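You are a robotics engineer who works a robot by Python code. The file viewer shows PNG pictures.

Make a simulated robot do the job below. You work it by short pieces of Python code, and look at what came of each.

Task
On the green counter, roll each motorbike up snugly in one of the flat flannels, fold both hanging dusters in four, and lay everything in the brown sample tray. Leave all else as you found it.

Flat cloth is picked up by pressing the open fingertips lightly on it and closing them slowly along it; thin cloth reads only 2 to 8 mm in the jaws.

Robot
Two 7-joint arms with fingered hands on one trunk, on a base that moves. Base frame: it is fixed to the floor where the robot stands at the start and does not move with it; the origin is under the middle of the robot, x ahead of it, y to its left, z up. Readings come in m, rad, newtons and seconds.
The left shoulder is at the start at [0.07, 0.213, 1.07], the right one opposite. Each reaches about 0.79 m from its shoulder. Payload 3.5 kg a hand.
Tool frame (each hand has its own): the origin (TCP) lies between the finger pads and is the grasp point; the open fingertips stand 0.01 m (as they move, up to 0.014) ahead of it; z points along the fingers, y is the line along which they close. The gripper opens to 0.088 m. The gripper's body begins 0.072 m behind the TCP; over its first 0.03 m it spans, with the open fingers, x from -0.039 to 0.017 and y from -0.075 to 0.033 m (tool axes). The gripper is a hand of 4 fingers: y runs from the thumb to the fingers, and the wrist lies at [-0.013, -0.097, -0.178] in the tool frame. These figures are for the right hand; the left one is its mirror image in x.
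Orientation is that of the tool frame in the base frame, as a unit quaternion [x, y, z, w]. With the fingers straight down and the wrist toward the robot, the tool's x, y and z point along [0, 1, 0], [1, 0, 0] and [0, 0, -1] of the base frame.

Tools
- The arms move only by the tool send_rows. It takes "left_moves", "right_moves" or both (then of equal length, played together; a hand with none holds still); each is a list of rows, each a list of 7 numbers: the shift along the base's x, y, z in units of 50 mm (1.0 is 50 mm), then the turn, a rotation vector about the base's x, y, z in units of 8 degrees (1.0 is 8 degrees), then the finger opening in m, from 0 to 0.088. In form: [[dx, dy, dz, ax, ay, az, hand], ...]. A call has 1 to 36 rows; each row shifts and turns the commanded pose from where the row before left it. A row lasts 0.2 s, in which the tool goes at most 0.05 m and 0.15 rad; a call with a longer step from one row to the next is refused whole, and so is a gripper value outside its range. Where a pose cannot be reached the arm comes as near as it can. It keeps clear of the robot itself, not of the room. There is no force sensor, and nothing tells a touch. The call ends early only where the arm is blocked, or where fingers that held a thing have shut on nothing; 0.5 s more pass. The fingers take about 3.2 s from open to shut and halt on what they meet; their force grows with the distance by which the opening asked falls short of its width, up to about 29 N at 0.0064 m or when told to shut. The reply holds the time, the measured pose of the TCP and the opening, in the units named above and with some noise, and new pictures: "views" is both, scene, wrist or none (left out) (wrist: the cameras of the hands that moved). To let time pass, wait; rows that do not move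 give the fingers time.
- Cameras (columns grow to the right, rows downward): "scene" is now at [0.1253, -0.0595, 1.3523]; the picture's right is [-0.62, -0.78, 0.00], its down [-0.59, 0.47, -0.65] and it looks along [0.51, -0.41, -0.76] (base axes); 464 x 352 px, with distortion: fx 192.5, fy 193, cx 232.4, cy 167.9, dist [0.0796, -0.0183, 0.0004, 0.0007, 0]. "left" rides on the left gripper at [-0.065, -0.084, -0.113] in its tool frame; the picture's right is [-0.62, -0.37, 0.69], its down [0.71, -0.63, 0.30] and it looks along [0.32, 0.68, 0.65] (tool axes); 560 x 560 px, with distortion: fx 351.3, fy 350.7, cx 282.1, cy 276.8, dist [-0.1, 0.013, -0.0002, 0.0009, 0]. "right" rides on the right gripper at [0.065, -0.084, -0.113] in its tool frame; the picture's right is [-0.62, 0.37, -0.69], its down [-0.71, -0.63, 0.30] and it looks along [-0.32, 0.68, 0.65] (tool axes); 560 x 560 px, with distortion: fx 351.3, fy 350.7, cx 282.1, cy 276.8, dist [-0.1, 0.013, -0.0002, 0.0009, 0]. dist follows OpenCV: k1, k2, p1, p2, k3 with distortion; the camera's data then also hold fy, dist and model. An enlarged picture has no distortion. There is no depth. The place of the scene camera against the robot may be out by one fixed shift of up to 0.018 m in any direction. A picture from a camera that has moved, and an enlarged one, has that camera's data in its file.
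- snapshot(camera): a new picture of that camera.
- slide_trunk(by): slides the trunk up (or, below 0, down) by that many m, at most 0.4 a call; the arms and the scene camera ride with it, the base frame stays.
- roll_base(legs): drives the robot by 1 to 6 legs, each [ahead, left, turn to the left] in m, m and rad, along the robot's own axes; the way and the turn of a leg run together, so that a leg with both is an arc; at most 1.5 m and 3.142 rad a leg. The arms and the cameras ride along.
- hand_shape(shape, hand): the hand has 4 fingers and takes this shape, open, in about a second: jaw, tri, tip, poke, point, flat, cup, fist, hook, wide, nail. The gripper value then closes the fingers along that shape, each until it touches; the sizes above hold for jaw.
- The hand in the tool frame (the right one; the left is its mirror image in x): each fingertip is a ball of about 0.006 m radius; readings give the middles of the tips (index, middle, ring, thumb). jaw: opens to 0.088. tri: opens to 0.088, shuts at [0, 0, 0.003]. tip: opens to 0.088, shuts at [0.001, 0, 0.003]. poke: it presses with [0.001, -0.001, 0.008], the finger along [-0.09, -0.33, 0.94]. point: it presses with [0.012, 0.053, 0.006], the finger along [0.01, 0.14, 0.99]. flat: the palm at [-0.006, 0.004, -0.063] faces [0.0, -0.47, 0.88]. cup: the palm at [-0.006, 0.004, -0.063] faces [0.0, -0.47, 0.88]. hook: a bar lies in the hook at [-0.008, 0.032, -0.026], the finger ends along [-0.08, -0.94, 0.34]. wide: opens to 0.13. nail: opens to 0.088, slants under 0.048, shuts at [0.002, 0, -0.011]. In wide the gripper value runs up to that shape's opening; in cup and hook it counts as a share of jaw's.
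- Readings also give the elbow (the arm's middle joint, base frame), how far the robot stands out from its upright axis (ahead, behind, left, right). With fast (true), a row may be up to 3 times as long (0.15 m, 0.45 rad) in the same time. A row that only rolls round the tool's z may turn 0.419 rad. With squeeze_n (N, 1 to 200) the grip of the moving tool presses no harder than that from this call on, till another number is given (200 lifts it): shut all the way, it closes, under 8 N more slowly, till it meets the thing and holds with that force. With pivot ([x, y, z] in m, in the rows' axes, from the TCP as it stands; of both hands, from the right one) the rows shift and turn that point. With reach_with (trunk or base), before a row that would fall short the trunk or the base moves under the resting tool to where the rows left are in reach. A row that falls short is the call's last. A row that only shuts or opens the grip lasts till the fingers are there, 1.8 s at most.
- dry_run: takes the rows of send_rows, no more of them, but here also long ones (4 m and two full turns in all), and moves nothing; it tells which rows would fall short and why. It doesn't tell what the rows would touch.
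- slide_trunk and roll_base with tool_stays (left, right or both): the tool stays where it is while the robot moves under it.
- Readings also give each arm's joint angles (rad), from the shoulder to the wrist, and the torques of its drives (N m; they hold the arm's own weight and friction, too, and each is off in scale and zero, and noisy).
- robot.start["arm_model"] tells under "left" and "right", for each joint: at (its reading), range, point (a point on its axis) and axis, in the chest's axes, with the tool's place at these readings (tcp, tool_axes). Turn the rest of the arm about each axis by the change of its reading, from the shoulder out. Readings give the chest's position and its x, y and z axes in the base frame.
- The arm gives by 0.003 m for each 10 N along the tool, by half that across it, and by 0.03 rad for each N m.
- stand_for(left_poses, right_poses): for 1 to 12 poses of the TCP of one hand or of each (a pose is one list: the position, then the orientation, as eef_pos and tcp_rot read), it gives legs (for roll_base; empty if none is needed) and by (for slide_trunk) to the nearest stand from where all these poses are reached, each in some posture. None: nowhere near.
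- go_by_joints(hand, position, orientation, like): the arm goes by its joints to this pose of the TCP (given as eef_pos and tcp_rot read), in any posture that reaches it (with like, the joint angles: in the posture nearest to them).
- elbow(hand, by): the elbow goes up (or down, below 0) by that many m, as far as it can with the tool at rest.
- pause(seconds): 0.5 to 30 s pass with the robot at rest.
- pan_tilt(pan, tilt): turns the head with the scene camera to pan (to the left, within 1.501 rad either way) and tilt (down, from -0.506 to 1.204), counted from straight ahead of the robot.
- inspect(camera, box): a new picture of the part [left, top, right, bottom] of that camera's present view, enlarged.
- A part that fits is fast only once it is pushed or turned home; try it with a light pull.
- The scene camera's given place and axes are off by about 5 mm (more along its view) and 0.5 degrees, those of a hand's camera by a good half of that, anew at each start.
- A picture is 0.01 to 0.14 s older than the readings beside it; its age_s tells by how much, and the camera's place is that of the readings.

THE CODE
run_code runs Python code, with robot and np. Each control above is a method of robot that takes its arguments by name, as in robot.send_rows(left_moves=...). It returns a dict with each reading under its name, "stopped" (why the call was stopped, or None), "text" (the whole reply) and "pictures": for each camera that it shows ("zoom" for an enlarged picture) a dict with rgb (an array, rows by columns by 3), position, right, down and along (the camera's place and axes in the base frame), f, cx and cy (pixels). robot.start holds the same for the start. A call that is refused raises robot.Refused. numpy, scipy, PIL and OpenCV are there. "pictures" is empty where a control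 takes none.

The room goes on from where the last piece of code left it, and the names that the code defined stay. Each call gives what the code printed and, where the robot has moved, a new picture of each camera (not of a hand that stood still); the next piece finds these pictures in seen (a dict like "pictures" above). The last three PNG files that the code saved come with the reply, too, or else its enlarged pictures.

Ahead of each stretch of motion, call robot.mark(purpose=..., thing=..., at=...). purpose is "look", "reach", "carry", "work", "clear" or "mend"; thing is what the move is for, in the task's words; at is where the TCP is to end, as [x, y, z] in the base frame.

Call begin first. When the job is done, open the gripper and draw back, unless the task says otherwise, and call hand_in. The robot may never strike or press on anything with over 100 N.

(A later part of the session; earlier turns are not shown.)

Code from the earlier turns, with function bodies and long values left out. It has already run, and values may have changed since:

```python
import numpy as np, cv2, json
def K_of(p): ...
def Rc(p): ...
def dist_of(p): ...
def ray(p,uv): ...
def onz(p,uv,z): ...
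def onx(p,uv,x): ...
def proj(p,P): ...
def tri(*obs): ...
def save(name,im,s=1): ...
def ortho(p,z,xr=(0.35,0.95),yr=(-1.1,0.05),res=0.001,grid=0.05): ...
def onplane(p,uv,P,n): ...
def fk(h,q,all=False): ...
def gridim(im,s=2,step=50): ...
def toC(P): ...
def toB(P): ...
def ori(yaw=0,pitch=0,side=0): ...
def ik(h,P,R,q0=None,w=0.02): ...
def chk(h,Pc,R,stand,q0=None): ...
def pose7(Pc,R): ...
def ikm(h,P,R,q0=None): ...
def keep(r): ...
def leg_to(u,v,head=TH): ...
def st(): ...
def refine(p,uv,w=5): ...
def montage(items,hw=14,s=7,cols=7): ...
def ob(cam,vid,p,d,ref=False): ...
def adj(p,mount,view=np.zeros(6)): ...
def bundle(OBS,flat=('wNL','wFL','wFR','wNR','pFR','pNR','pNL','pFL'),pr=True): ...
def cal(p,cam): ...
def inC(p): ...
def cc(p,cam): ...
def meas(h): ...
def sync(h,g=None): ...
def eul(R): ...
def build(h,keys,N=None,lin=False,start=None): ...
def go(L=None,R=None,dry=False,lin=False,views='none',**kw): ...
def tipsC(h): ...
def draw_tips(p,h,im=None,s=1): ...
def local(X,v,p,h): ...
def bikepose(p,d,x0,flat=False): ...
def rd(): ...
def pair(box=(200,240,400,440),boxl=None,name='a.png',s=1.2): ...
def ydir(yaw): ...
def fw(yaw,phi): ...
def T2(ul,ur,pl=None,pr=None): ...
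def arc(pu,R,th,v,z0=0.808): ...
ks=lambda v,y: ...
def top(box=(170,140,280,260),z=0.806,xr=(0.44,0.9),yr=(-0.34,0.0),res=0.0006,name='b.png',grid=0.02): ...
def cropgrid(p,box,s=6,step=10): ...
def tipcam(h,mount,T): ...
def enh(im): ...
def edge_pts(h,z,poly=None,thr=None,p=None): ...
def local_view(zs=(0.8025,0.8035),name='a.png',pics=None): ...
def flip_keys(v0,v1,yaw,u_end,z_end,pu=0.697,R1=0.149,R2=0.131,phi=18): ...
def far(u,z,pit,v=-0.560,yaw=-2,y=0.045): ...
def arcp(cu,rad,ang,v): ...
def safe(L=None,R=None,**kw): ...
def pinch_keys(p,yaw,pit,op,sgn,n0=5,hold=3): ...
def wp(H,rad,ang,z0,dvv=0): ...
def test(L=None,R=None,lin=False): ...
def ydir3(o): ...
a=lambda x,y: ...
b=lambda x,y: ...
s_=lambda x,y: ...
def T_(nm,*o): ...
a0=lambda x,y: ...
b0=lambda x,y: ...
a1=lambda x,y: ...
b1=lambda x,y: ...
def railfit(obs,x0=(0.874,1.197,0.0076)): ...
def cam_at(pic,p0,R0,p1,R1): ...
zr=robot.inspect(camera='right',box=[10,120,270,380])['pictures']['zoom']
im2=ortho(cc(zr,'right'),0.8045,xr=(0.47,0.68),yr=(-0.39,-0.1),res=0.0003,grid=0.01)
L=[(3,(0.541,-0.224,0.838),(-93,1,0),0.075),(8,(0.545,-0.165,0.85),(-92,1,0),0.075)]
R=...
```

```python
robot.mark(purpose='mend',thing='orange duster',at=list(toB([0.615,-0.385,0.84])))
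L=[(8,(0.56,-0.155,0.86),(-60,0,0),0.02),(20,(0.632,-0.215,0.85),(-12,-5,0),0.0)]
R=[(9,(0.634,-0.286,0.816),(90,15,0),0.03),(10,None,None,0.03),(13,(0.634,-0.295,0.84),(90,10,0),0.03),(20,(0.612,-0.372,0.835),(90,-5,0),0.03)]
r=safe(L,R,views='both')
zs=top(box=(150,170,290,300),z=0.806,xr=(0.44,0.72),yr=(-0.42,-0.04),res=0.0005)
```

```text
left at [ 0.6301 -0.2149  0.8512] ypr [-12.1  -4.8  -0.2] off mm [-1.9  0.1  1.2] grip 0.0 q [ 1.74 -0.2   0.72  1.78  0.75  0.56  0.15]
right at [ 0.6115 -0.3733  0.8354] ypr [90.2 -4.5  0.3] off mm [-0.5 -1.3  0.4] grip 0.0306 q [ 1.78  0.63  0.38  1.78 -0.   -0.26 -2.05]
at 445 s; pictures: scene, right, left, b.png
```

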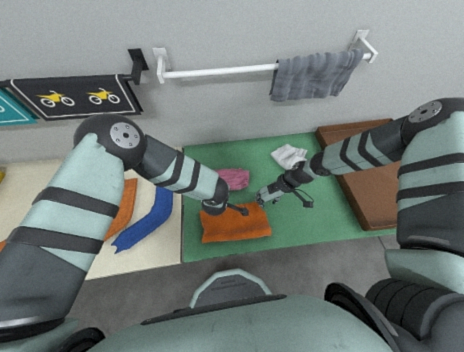

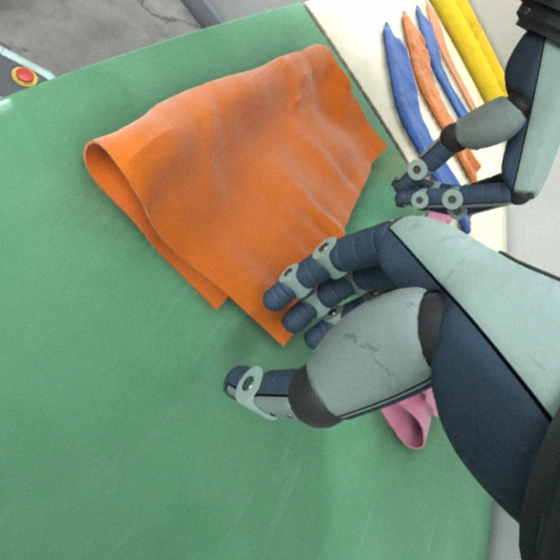

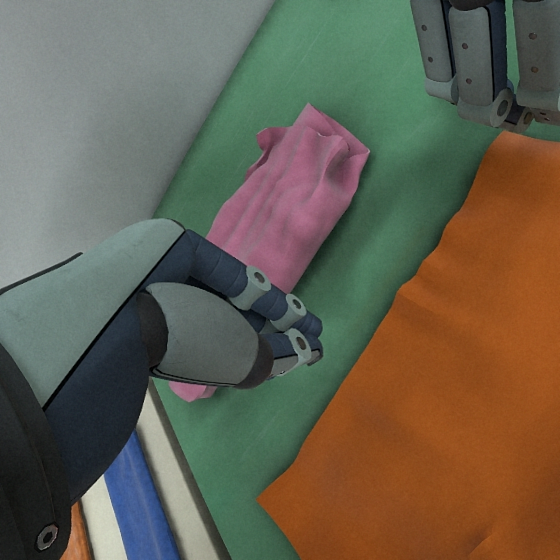

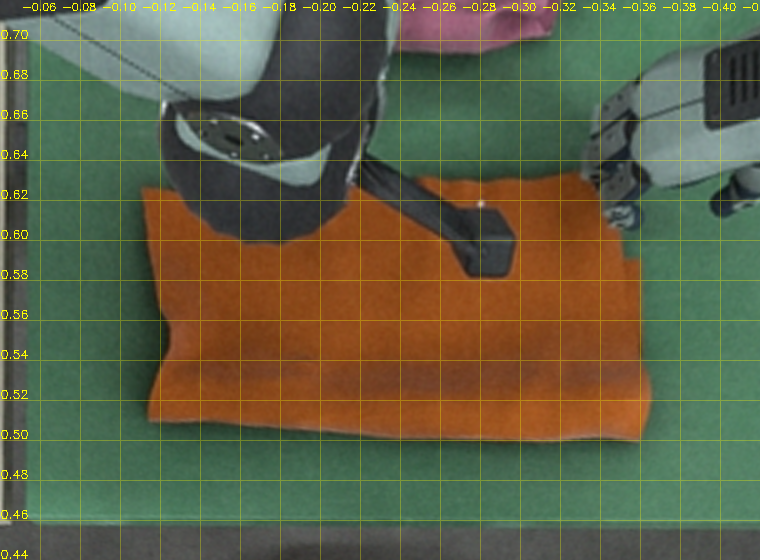

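```python
zr=robot.inspect(camera='right',box=[70,120,320,370])['pictures']['zoom']
im2=ortho(cc(zr,'right'),0.8035,xr=(0.49,0.66),yr=(-0.39,-0.27),res=0.0002,grid=0.01)
pl=robot.snapshot(camera='left')['pictures']['left']
im=ortho(cc(pl,'left'),0.803,xr=(0.49,0.66),yr=(-0.37,-0.09),res=0.0003,grid=0.01)
save('a.png',im2);save('c.png',im)
print(tipsC('left'),tipsC('right'))
```

```text
[[ 0.6317 -0.2203  0.8467]
 [ 0.6337 -0.2062  0.8483]
 [ 0.637  -0.193   0.8505]
 [ 0.6255 -0.2141  0.8487]] [[ 0.6053 -0.3529  0.8307]
 [ 0.6207 -0.3523  0.83  ]
 [ 0.6342 -0.3526  0.8336]
 [ 0.6112 -0.3955  0.8343]]
at 448 s; pictures: a.png, c.png
```

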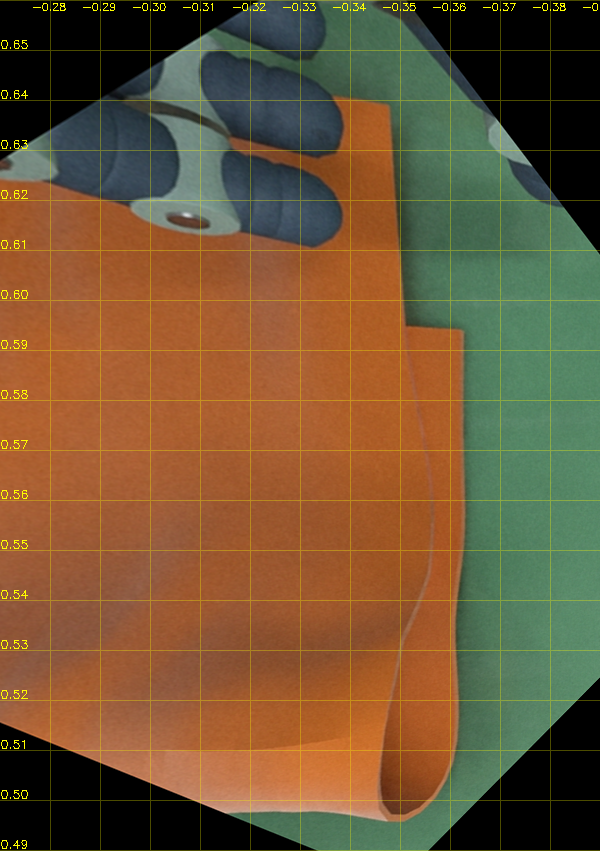

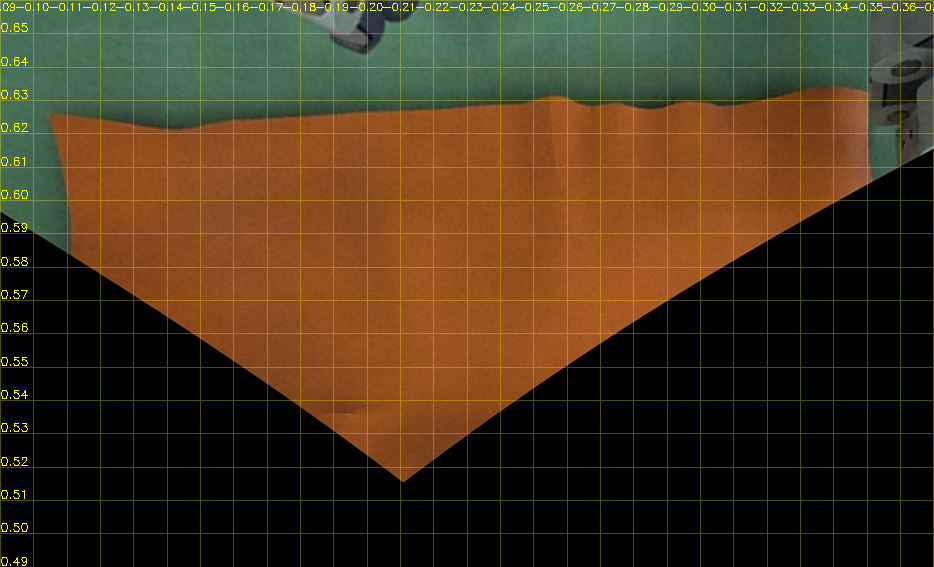

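```python
robot.mark(purpose='work',thing='orange duster',at=list(toB([0.611,-0.265,0.8105])))
L=[(6,(0.612,-0.263,0.826),(-15,-10,0),0.015),(10,(0.611,-0.265,0.8105),(-15,-10,0),0.015)]
R=[(5,(0.582,-0.3805,0.824),(90,-5,0),0.03),(8,(0.582,-0.3805,0.8115),(90,-5,0),0.03),(10,None,None,0.03)]
r=safe(L,R,views='wrist')
print(tipsC('left'),tipsC('right'))
zr=robot.inspect(camera='right',box=[170,200,370,400])['pictures']['zoom'];save('c.png',zr['rgb'],1.2)
```

```text
left at [ 0.6096 -0.2651  0.8124] ypr [-15.1  -9.8  -0.1] off mm [-1.4 -0.1  1.9] grip 0.0153 q [ 1.5  -0.23  0.87  1.53  0.85  0.52 -0.08]
right at [ 0.581  -0.3812  0.8136] ypr [90.3 -4.6  0.3] off mm [-1.  -0.7  2.1] grip 0.0294 q [ 1.72  0.67  0.36  1.82 -0.02 -0.2  -2.12]
[[ 0.6199 -0.2741  0.8069]
 [ 0.6243 -0.2592  0.8068]
 [ 0.6291 -0.2467  0.8101]
 [ 0.5951 -0.2616  0.8128]] [[ 0.5757 -0.3619  0.8088]
 [ 0.5902 -0.3602  0.8082]
 [ 0.6037 -0.3604  0.8117]
 [ 0.5807 -0.4033  0.8126]]
at 451 s; pictures: scene, right, left, c.png
```

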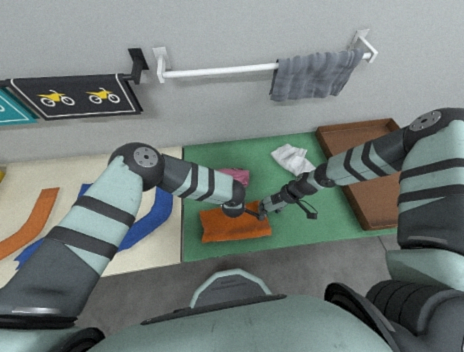

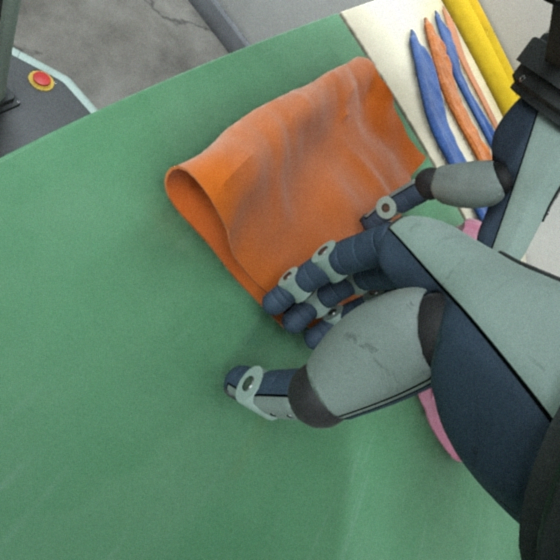

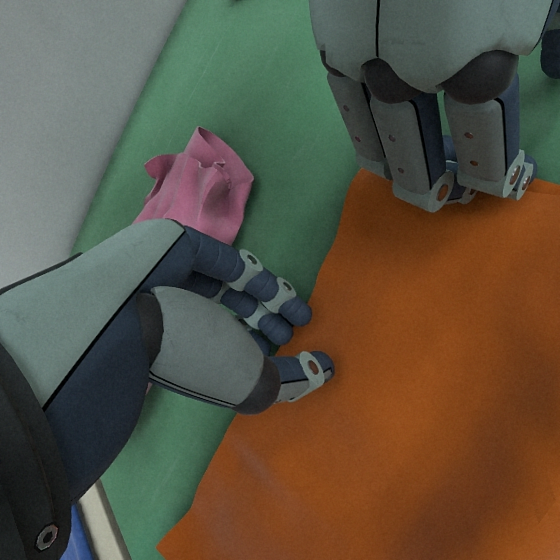

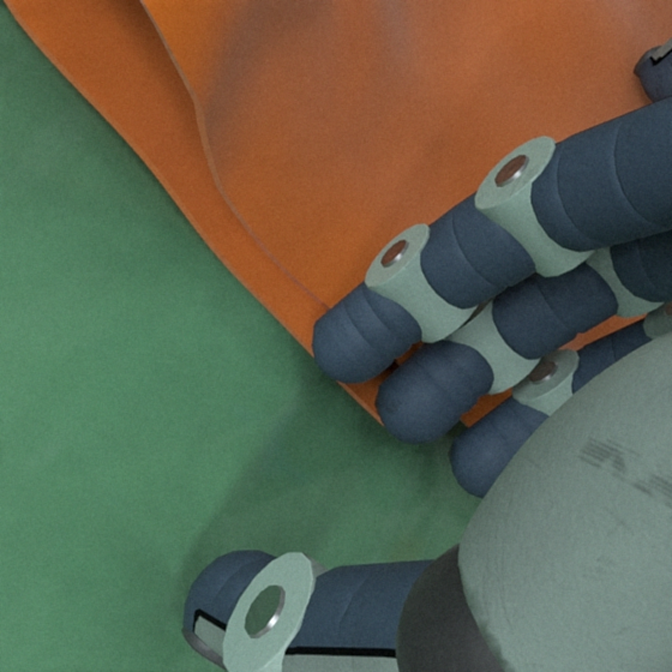

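```python
robot.mark(purpose='work',thing='orange duster',at=list(toB([0.584,-0.270,0.8105])))
r=safe(L=[(10,(0.584,-0.270,0.8105),(-18.5,-10,0),0.015)],views='both')
pr=robot.snapshot(camera='right')['pictures']['right'];save('a.png',pr['rgb'],1.4)
zs=top(box=(150,170,290,300),z=0.806,xr=(0.44,0.72),yr=(-0.42,-0.04),res=0.0005)
```

```text
left at [ 0.5828 -0.2696  0.8127] ypr [-18.4  -9.8  -0.1] off mm [-1.2  0.4  2.2] grip 0.0156 q [ 1.5  -0.25  0.87  1.61  0.86  0.56 -0.05]
at 453 s; pictures: scene, left, a.png, b.png
```

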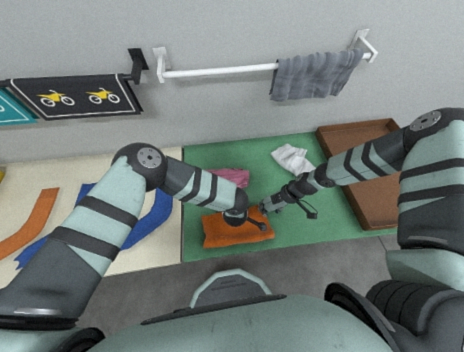

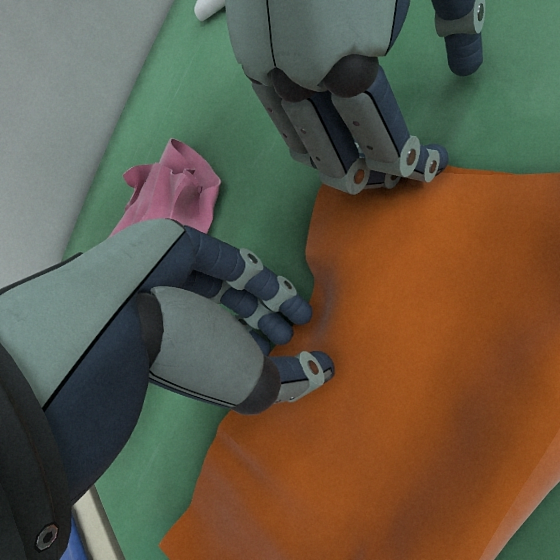

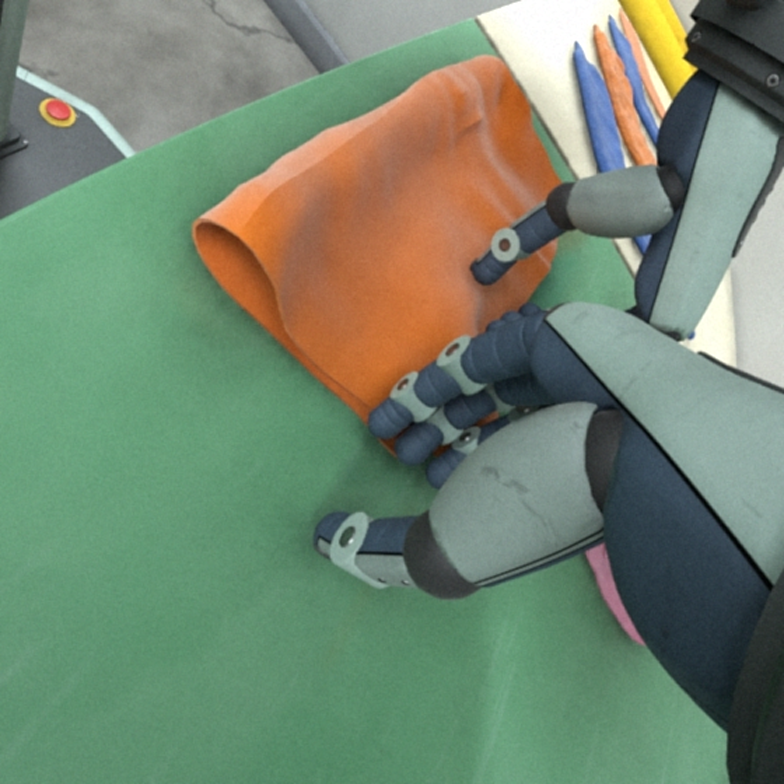

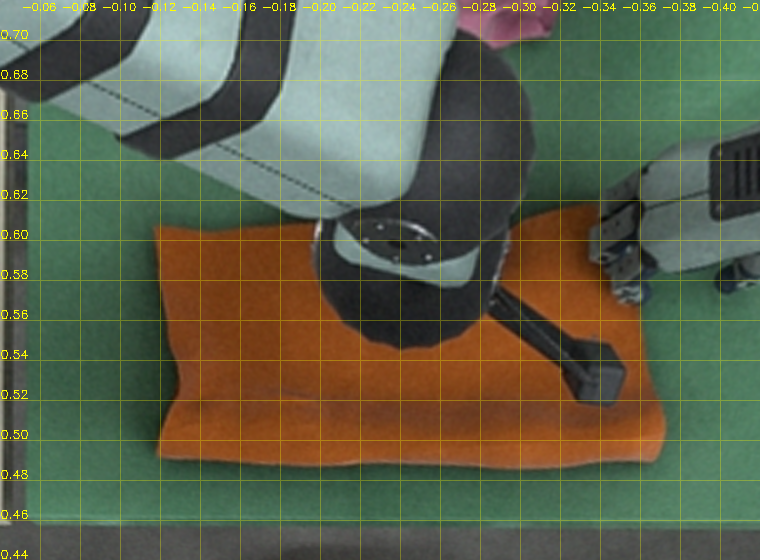

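```python
robot.mark(purpose='work',thing='orange duster',at=list(toB([0.582,-0.301,0.8105])))
r=safe(L=[(2,(0.587,-0.272,0.821),(-17,-10,0),0.015),(5,(0.600,-0.296,0.821),(-10,-10,0),0.015),(7,(0.600,-0.298,0.8105),(-10,-10,0),0.015),(8,None,None,0.015),(14,(0.582,-0.300,0.8105),(-13,-10,0),0.015)],views='both')
pr=robot.snapshot(camera='right')['pictures']['right'];save('a.png',pr['rgb'],1.4)
zs=top(box=(150,170,290,300),z=0.806,xr=(0.44,0.72),yr=(-0.42,-0.04),res=0.0005)
```

```text
left at [ 0.581  -0.2994  0.8121] ypr [-13.   -9.7  -0.1] off mm [-1.   0.6  1.6] grip 0.0159 q [ 1.37 -0.29  1.02  1.46  1.04  0.61 -0.04]
at 456 s; pictures: scene, left, a.png, b.png
```

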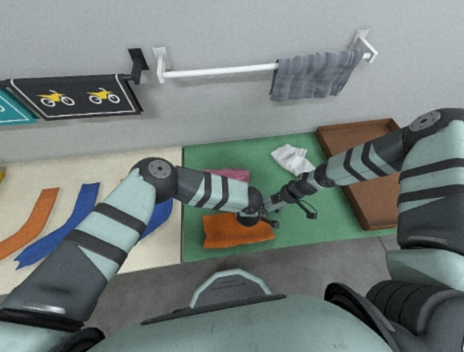

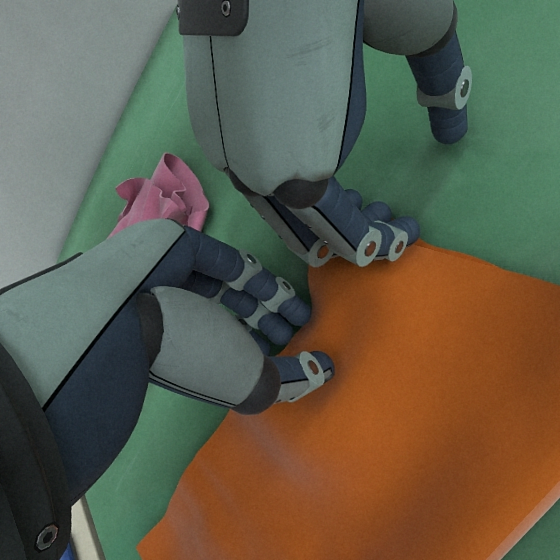

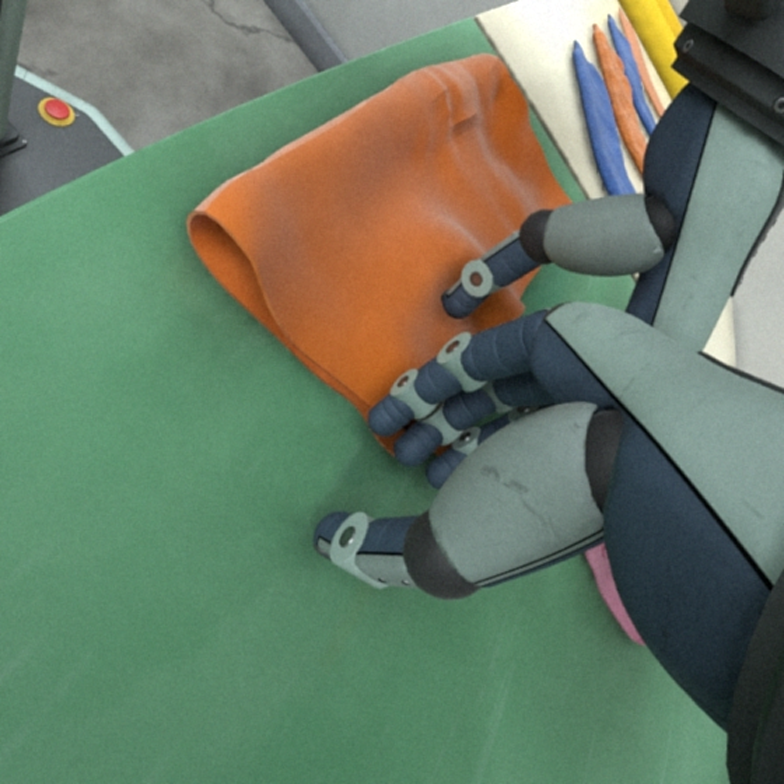

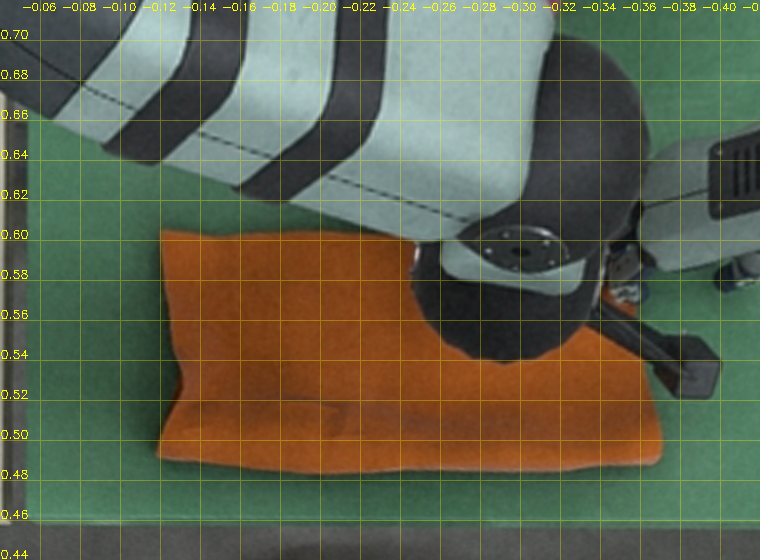

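```python
print([ (j['range']) for j in robot.start['arm_model']['right']['joints']] if isinstance(robot.start['arm_model']['right'],dict) and 'joints' in robot.start['arm_model']['right'] else robot.start['arm_model']['right'])
robot.mark(purpose='reach',thing='orange duster',at=list(toB([0.548,-0.243,0.845])))
L=[(3,(0.590,-0.292,0.845),(-13,-8,0),0.015),(8,(0.64,-0.20,0.90),(-12,0,0),0.03),(15,(0.70,-0.10,0.94),(-10,5,0),0.04)]
R=[(2,None,None,0.03),(5,(0.581,-0.385,0.842),(90,-3,0),0.065),(8,(0.573,-0.36,0.848),(90,0,0),0.065),(15,(0.548,-0.245,0.845),(90,1,0),0.065)]
r=safe(L,R,views='both')
rd()
zs=top(box=(150,170,290,300),z=0.806,xr=(0.44,0.72),yr=(-0.42,-0.04),res=0.0005)
```

```text
{'at': [2.69287, 0.09774, -1.51233, 2.14693, -1.2158, -0.32952, -0.71262], 'range': [[-1.15192, 2.96706], [-0.40143, 2.56563], [-2.56563, 2.56563], [0.03491, 2.51327], [-1.46608, 1.46608], [-2.00713, 2.00713], [-3.00197, 3.00197]], 'point': [[0.0675, -0.1435, 0.0006], [0.0675, -0.211, 0.0007], [0.1055, -0.2195, 0.0802], [0.1945, -0.2681, 0.2624], [0.1552, -0.4592, 0.1534], [0.2108, -0.4749, 0.1098], [0.2443, -0.4752, 0.0662]], 'axis': [[0.0, -1.0, 0.0017], [0.902, -0.0008, -0.4316], [0.4296, -0.0961, 0.8979], [0.903, 0.0574, -0.4259], [-0.366, 0.6219, -0.6923], [-0.525, -0.7522, -0.3982], [0.6086, -0.0047, -0.7935]], 'slides': [False, False, False, False, False, False, False], 'tcp': [0.3093, -0.4631, -0.0672], 'tool_axes': [[0.0082, 1.0, 0.0004], [0.9999, -0.0082, 0.0086], [0.0086, 0.0003, -1.0]]}
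left at [ 0.6987 -0.0997  0.9414] ypr [-10.    5.2  -0. ] off mm [-1.3  0.3  1.4] grip 0.0384 q [ 1.78  0.44  0.95  2.03  0.8   0.77 -0.32]
right at [ 0.5473 -0.2458  0.845 ] ypr [90.2  1.2 -0.2] off mm [-0.7 -0.8  0. ] grip 0.0654 q [ 1.66  0.49  0.55  2.01 -0.03  0.08 -1.94]
  left tq [12.65, -0.64, 4.4, 0.4, -0.22, 0.49, 0.11] tips [[-4.6, 25.4, 3.6], [9.3, 26.6, 2.8], [22.9, 25.9, 0.1], [0.5, -26.0, 2.0]]
  right tq [12.61, 0.37, 3.45, 1.09, -0.89, -0.15, -0.02] tips [[5.3, 38.4, 2.4], [-9.3, 37.9, 2.5], [-23.9, 37.7, 0.6], [0.1, -39.6, 2.7]]
at 460 s; pictures: scene, right, left, b.png
```

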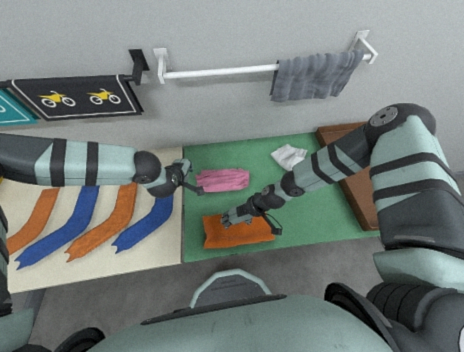

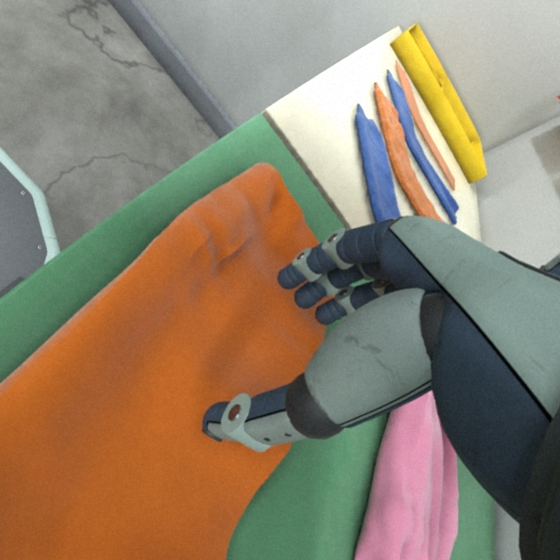

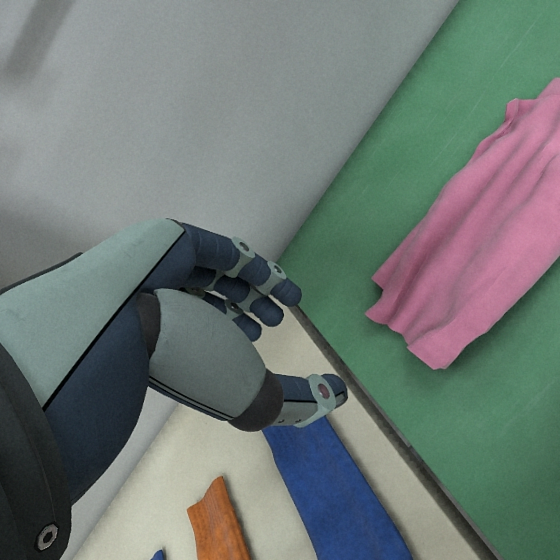

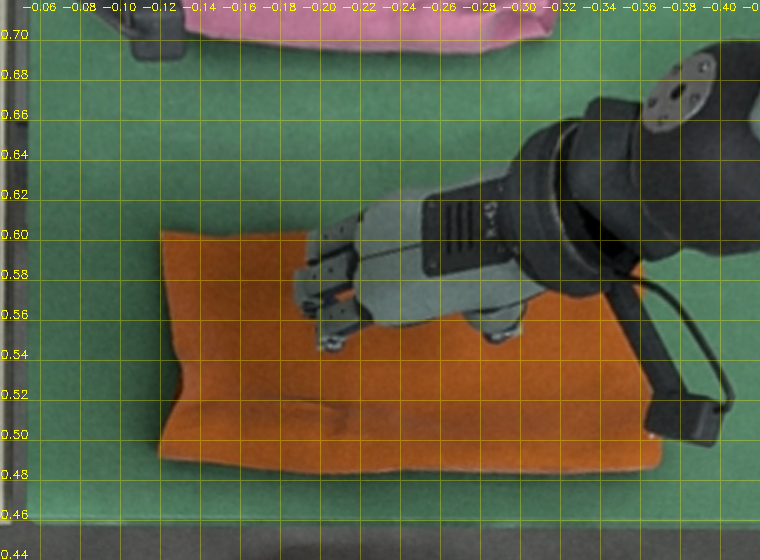

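```python
pm=np.array([0.542,-0.2425,0.8102])
robot.mark(purpose='work',thing='orange duster',at=list(toB(pm)))
r=safe(R=[(4,tuple(pm+[0,0,0.011]),(90,0,0),0.065),(7,tuple(pm),(90,0,0),0.065)],views='none')
r=safe(R=[(14,tuple(pm+[0,0,0.0006]),(90,0,0),0.0)],lin=True,views='both',squeeze_n=11)
rd()
zs=top(box=(150,170,290,300),z=0.806,xr=(0.44,0.72),yr=(-0.42,-0.04),res=0.0005)
```

```text
right at [ 0.5417 -0.2428  0.8117] ypr [90.3  0.3  0.1] off mm [-0.3 -0.3  1.5] grip 0.0651 q [ 1.57  0.44  0.54  1.92 -0.06  0.1  -1.96]
right at [ 0.5417 -0.2426  0.8126] ypr [90.3  0.2  0. ] off mm [-0.3 -0.1  1.8] grip 0.0 q [ 1.57  0.44  0.54  1.93 -0.06  0.1  -1.96]
  left tq [12.38, -0.01, 4.38, 0.63, -0.3, 0.53, 0.03] tips [[-4.6, 25.4, 3.6], [9.3, 26.6, 2.8], [22.9, 25.9, 0.1], [0.5, -26.0, 2.0]]
  right tq [10.56, -0.37, 2.43, 0.81, -0.38, 0.04, -0.02] tips [[2.3, 1.7, 2.9], [-9.1, 2.6, 4.4], [-24.4, -0.7, 0.9], [-0.8, -11.1, 2.6]]
at 469 s; pictures: scene, right, b.png
```

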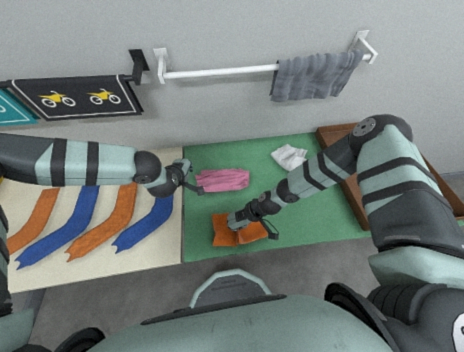

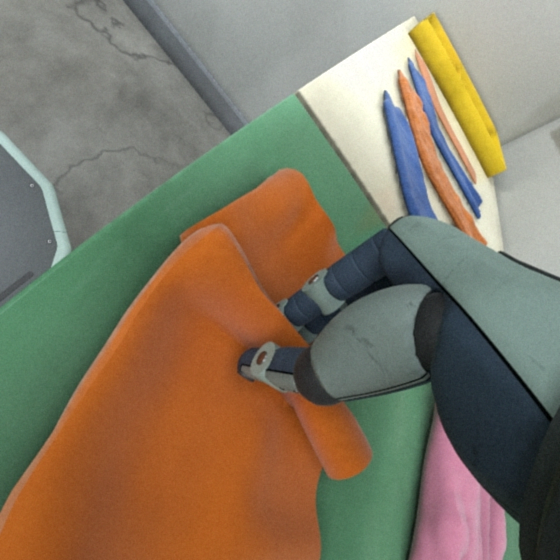

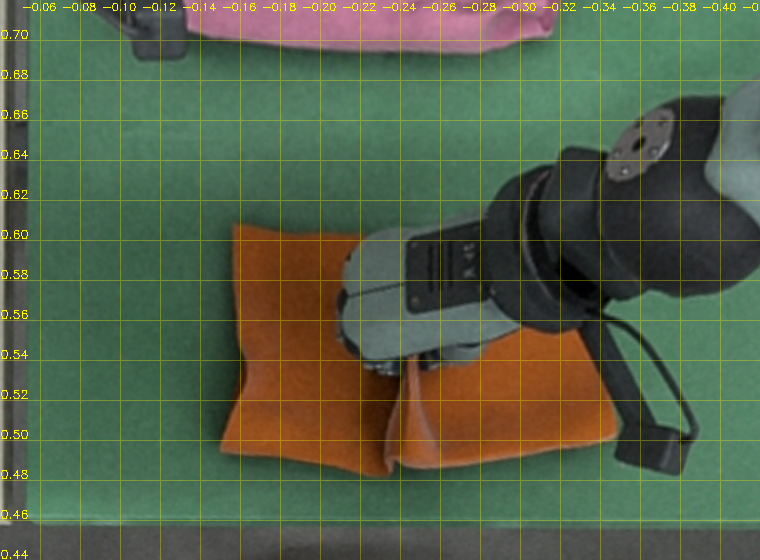

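```python
robot.mark(purpose='work',thing='orange duster',at=list(toB([0.555,-0.235,0.915])))
r=safe(R=[(3,(0.543,-0.2425,0.83),(90,2,0),0.0),(12,(0.556,-0.235,0.915),(90,25,0),0.0)],views='both')
rd()
zs=robot.inspect(camera='scene',box=[190,170,310,280])['pictures']['zoom'];save('b.png',zs['rgb'],1.5)
```

```text
right at [ 0.5556 -0.2362  0.9147] ypr [90.3 25.2 -0.1] off mm [-0.4 -1.2 -0.3] grip 0.0 q [ 1.66  0.75  0.55  2.03 -0.29 -0.26 -2.09]
  left tq [12.29, -0.39, 4.34, 0.68, -0.29, 0.55, 0.06] tips [[-4.6, 25.4, 3.6], [9.3, 26.6, 2.8], [22.9, 25.9, 0.1], [0.5, -26.0, 2.0]]
  right tq [10.8, -0.01, 3.92, 1.15, -1.26, -0.43, -0.01] tips [[2.3, 1.7, 2.9], [-9.1, 2.6, 4.4], [-24.4, -0.7, 0.9], [-0.8, -11.1, 2.6]]
at 473 s; pictures: scene, right, b.png
```

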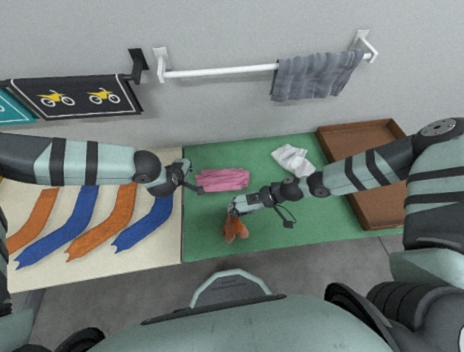

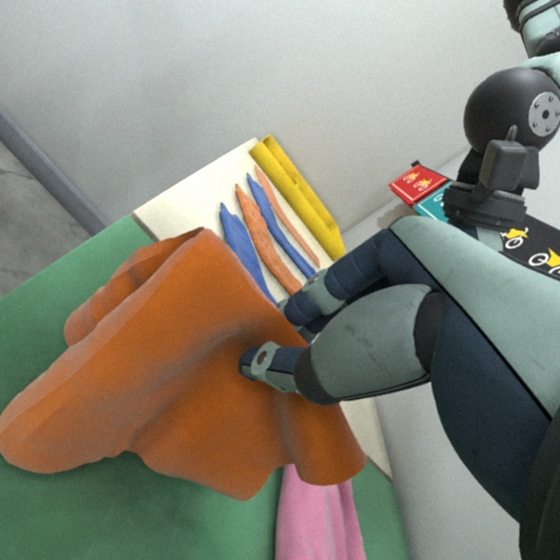

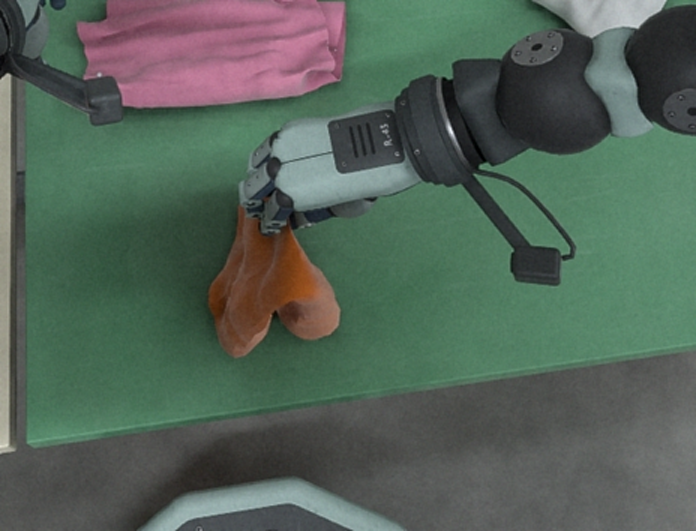

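```python
S=cc(zs,'scene');Rr=cc(r['pictures']['right'],'right')
for nm,a,b in [('B',(322,330),(2,440)),('A',(235,352),(68,335)),('ridge near',(272,285),(205,229))]:
    T_(nm,(S,(a[0]/1.5,a[1]/1.5)),(Rr,b))
for uv in [(248,498),(135,452),(365,470),(320,485)]:
    print(uv,[np.round(onplane(Rr,uv,[0,v,0],[0,1,0]),3) for v in (-0.23,-0.25)])
zs2=robot.inspect(camera='scene',box=[210,195,270,255])['pictures']['zoom'];save('b.png',zs2['rgb'],1.5)
print(Rr['position'])
```

```text
B [ 0.5108 -0.266   0.791 ] [1.6 1.6]
A [ 0.5009 -0.201   0.8007] [0. 0.]
ridge near [ 0.5059 -0.2283  0.9261] [4.1 4.1]
(248, 498) [array([ 0.648, -0.23 ,  0.822]), array([ 0.624, -0.25 ,  0.846])]
(135, 452) [array([ 0.576, -0.23 ,  0.794]), array([ 0.563, -0.25 ,  0.823])]
(365, 470) [array([ 0.665, -0.23 ,  0.898]), array([ 0.638, -0.25 ,  0.911])]
(320, 485) [array([ 0.662, -0.23 ,  0.868]), array([ 0.636, -0.25 ,  0.886])]
[ 0.4898 -0.3602  0.9811]
at 474 s; pictures: b.png
```

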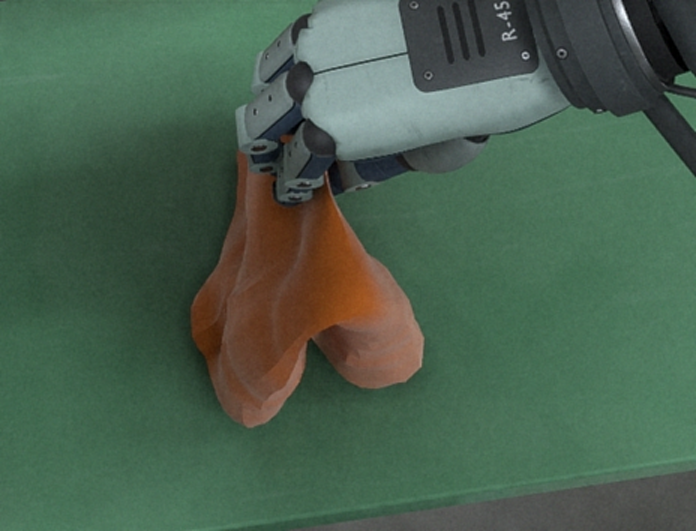

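```python
robot.mark(purpose='work',thing='orange duster',at=list(toB([0.56,-0.28,0.90])))
r=safe(R=[(2,(0.557,-0.243,0.908),(90,28,0),0.0),(7,(0.56,-0.282,0.899),(90,36,0),0.0)],views='both')
zs=robot.inspect(camera='scene',box=[215,190,285,260])['pictures']['zoom'];save('b.png',zs['rgb'],1.5)
```

```text
right at [ 0.559  -0.2833  0.8982] ypr [90.2 36.3  0.2] off mm [-1.  -1.3 -0.8] grip 0.0 q [ 1.5   0.87  0.54  1.83 -0.49 -0.58 -2.14]
at 476 s; pictures: scene, right, b.png
```

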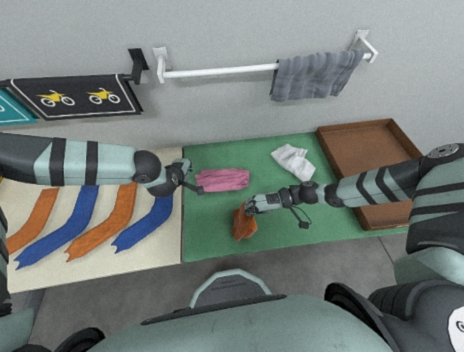

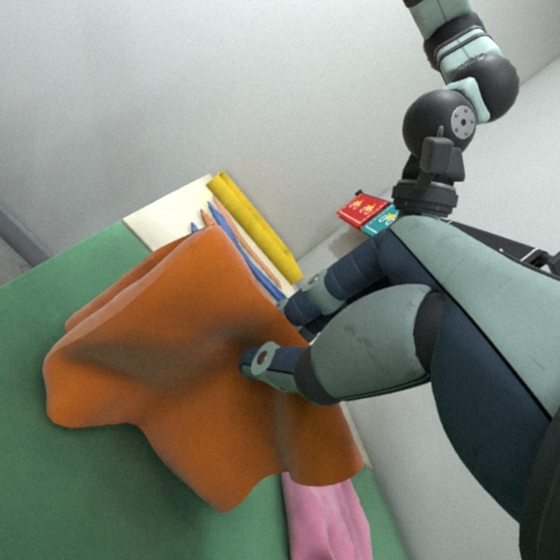

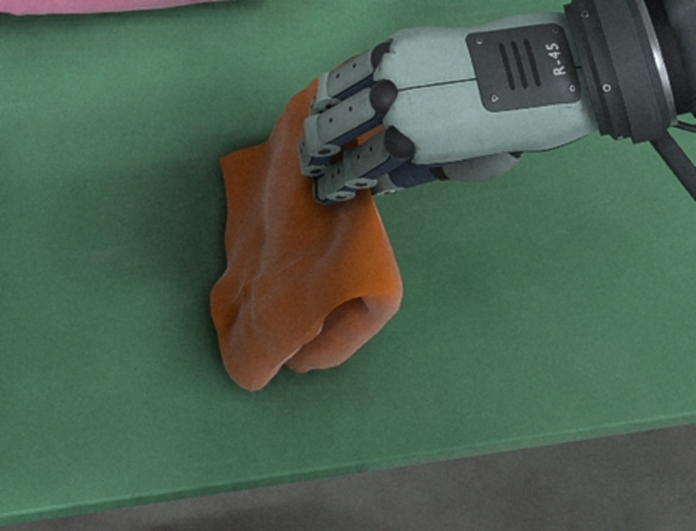

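```python
robot.mark(purpose='work',thing='orange duster',at=list(toB([0.565,-0.345,0.822])))
r=safe(R=[(4,(0.562,-0.312,0.868),(90,37,0),0.0),(8,(0.564,-0.337,0.837),(90,37,0),0.0),(11,(0.565,-0.345,0.823),(90,37,0),0.0)],views='both')
zs=robot.inspect(camera='scene',box=[220,190,290,260])['pictures']['zoom'];save('c.png',zs['rgb'],1.5)
zs=top(box=(150,170,290,300),z=0.81,xr=(0.44,0.72),yr=(-0.46,-0.12),res=0.0005)
```

```text
right at [ 0.5639 -0.3467  0.8223] ypr [90.4 36.8  0.1] off mm [-1.1 -1.7 -0.7] grip 0.0 q [ 1.19  0.85  0.63  1.43 -0.67 -0.83 -2.08]
at 478 s; pictures: scene, right, c.png, b.png
```

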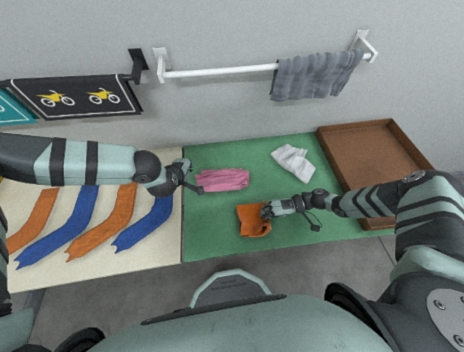

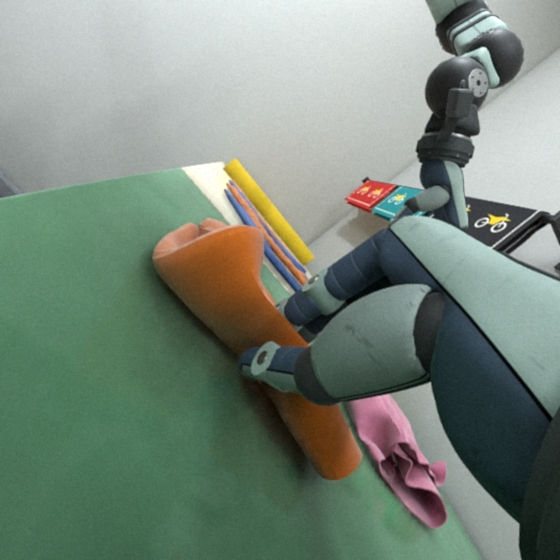

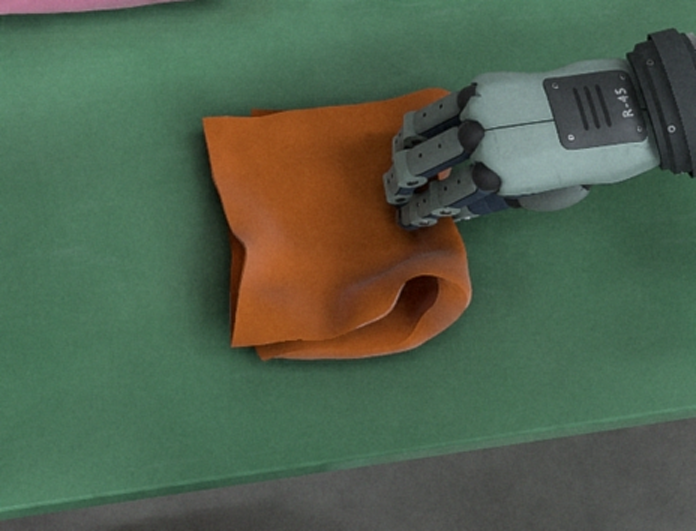

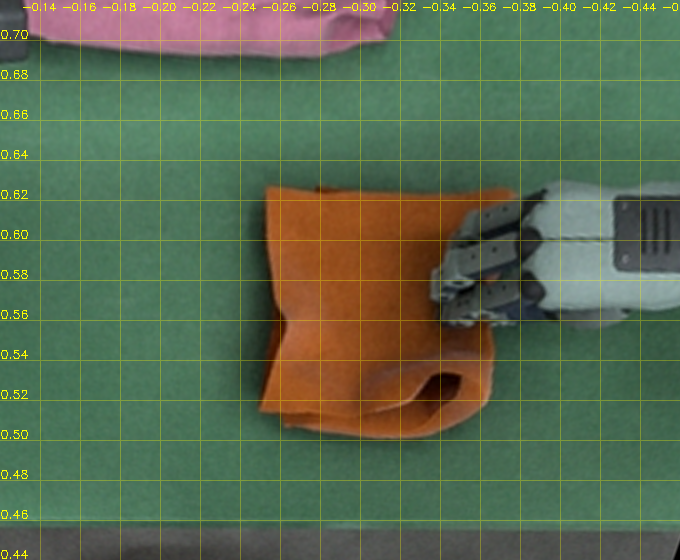

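```python
robot.mark(purpose='clear',thing='orange duster',at=list(toB([0.575,-0.42,0.89])))
r=safe(R=[(6,(0.565,-0.340,0.836),(90,37,0),0.042),(7,None,None,0.042),(12,(0.565,-0.385,0.84),(90,36,0),0.042),(17,(0.575,-0.42,0.89),(88,25,0),0.042)],lin=True,views='both')
zs=robot.inspect(camera='scene',box=[220,190,290,260])['pictures']['zoom'];save('c.png',zs['rgb'],1.5)
zs=top(box=(150,170,290,300),z=0.81,xr=(0.44,0.72),yr=(-0.46,-0.12),res=0.0005)
```

```text
right at [ 0.574  -0.4223  0.89  ] ypr [88.3 25.2  0.1] off mm [-1.  -2.3  0. ] grip 0.0423 q [ 1.77  1.04  0.27  1.71 -0.37 -0.79 -2.18]
at 482 s; pictures: scene, right, c.png, b.png
```

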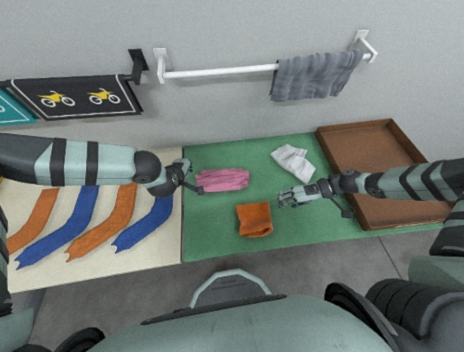

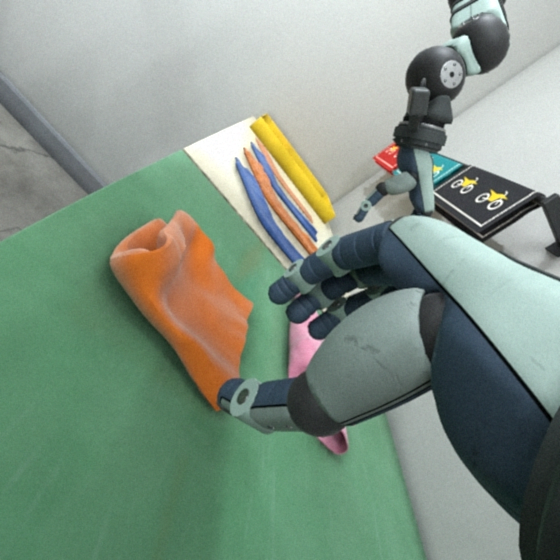

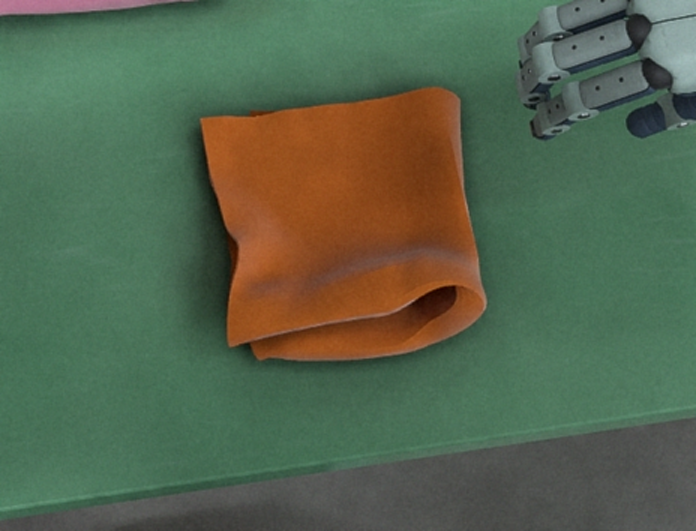

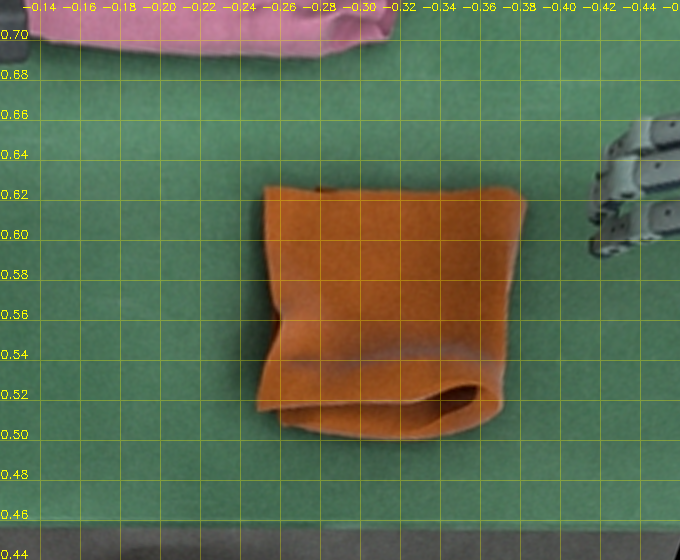

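```python
gA=cc(robot.inspect(camera='scene',box=[260,20,390,120])['pictures']['zoom'],'scene');save('a.png',gA['rgb'],1.5)
wA=cc(robot.inspect(camera='scene',box=[255,130,335,200])['pictures']['zoom'],'scene')
robot.mark(purpose='reach',thing='grey duster',at=list(toB([0.70,-0.45,0.94])))
r=keep(robot.roll_base(legs=[leg_to(0.222,-0.535)]));sync('left');sync('right');st()
gB=cc(robot.inspect(camera='scene',box=[130,30,270,130])['pictures']['zoom'],'scene');save('b.png',gB['rgb'],1.5)
```

```text
left C [ 0.709  -0.4566  0.9414] yaw/side/pitch [-10.   -0.1   5.1] grip 0.0384 q [ 1.78  0.44  0.95  2.04  0.8   0.76 -0.32] elb [ 0.57 -0.22  1.3 ]
right C [ 0.5852 -0.7779  0.8893] yaw/side/pitch [88.4  0.1 25.3] grip 0.0423 q [ 1.77  1.03  0.27  1.7  -0.38 -0.79 -2.18] elb [ 0.45 -1.    1.26]
t 485.2 chest [ 0.2272 -0.5415  1.2576] base [0.1748, -0.5549, -0.09] out [0.54, 0.26, 0.39, 0.54]
at 485 s; pictures: scene, right, left, a.png, b.png
```

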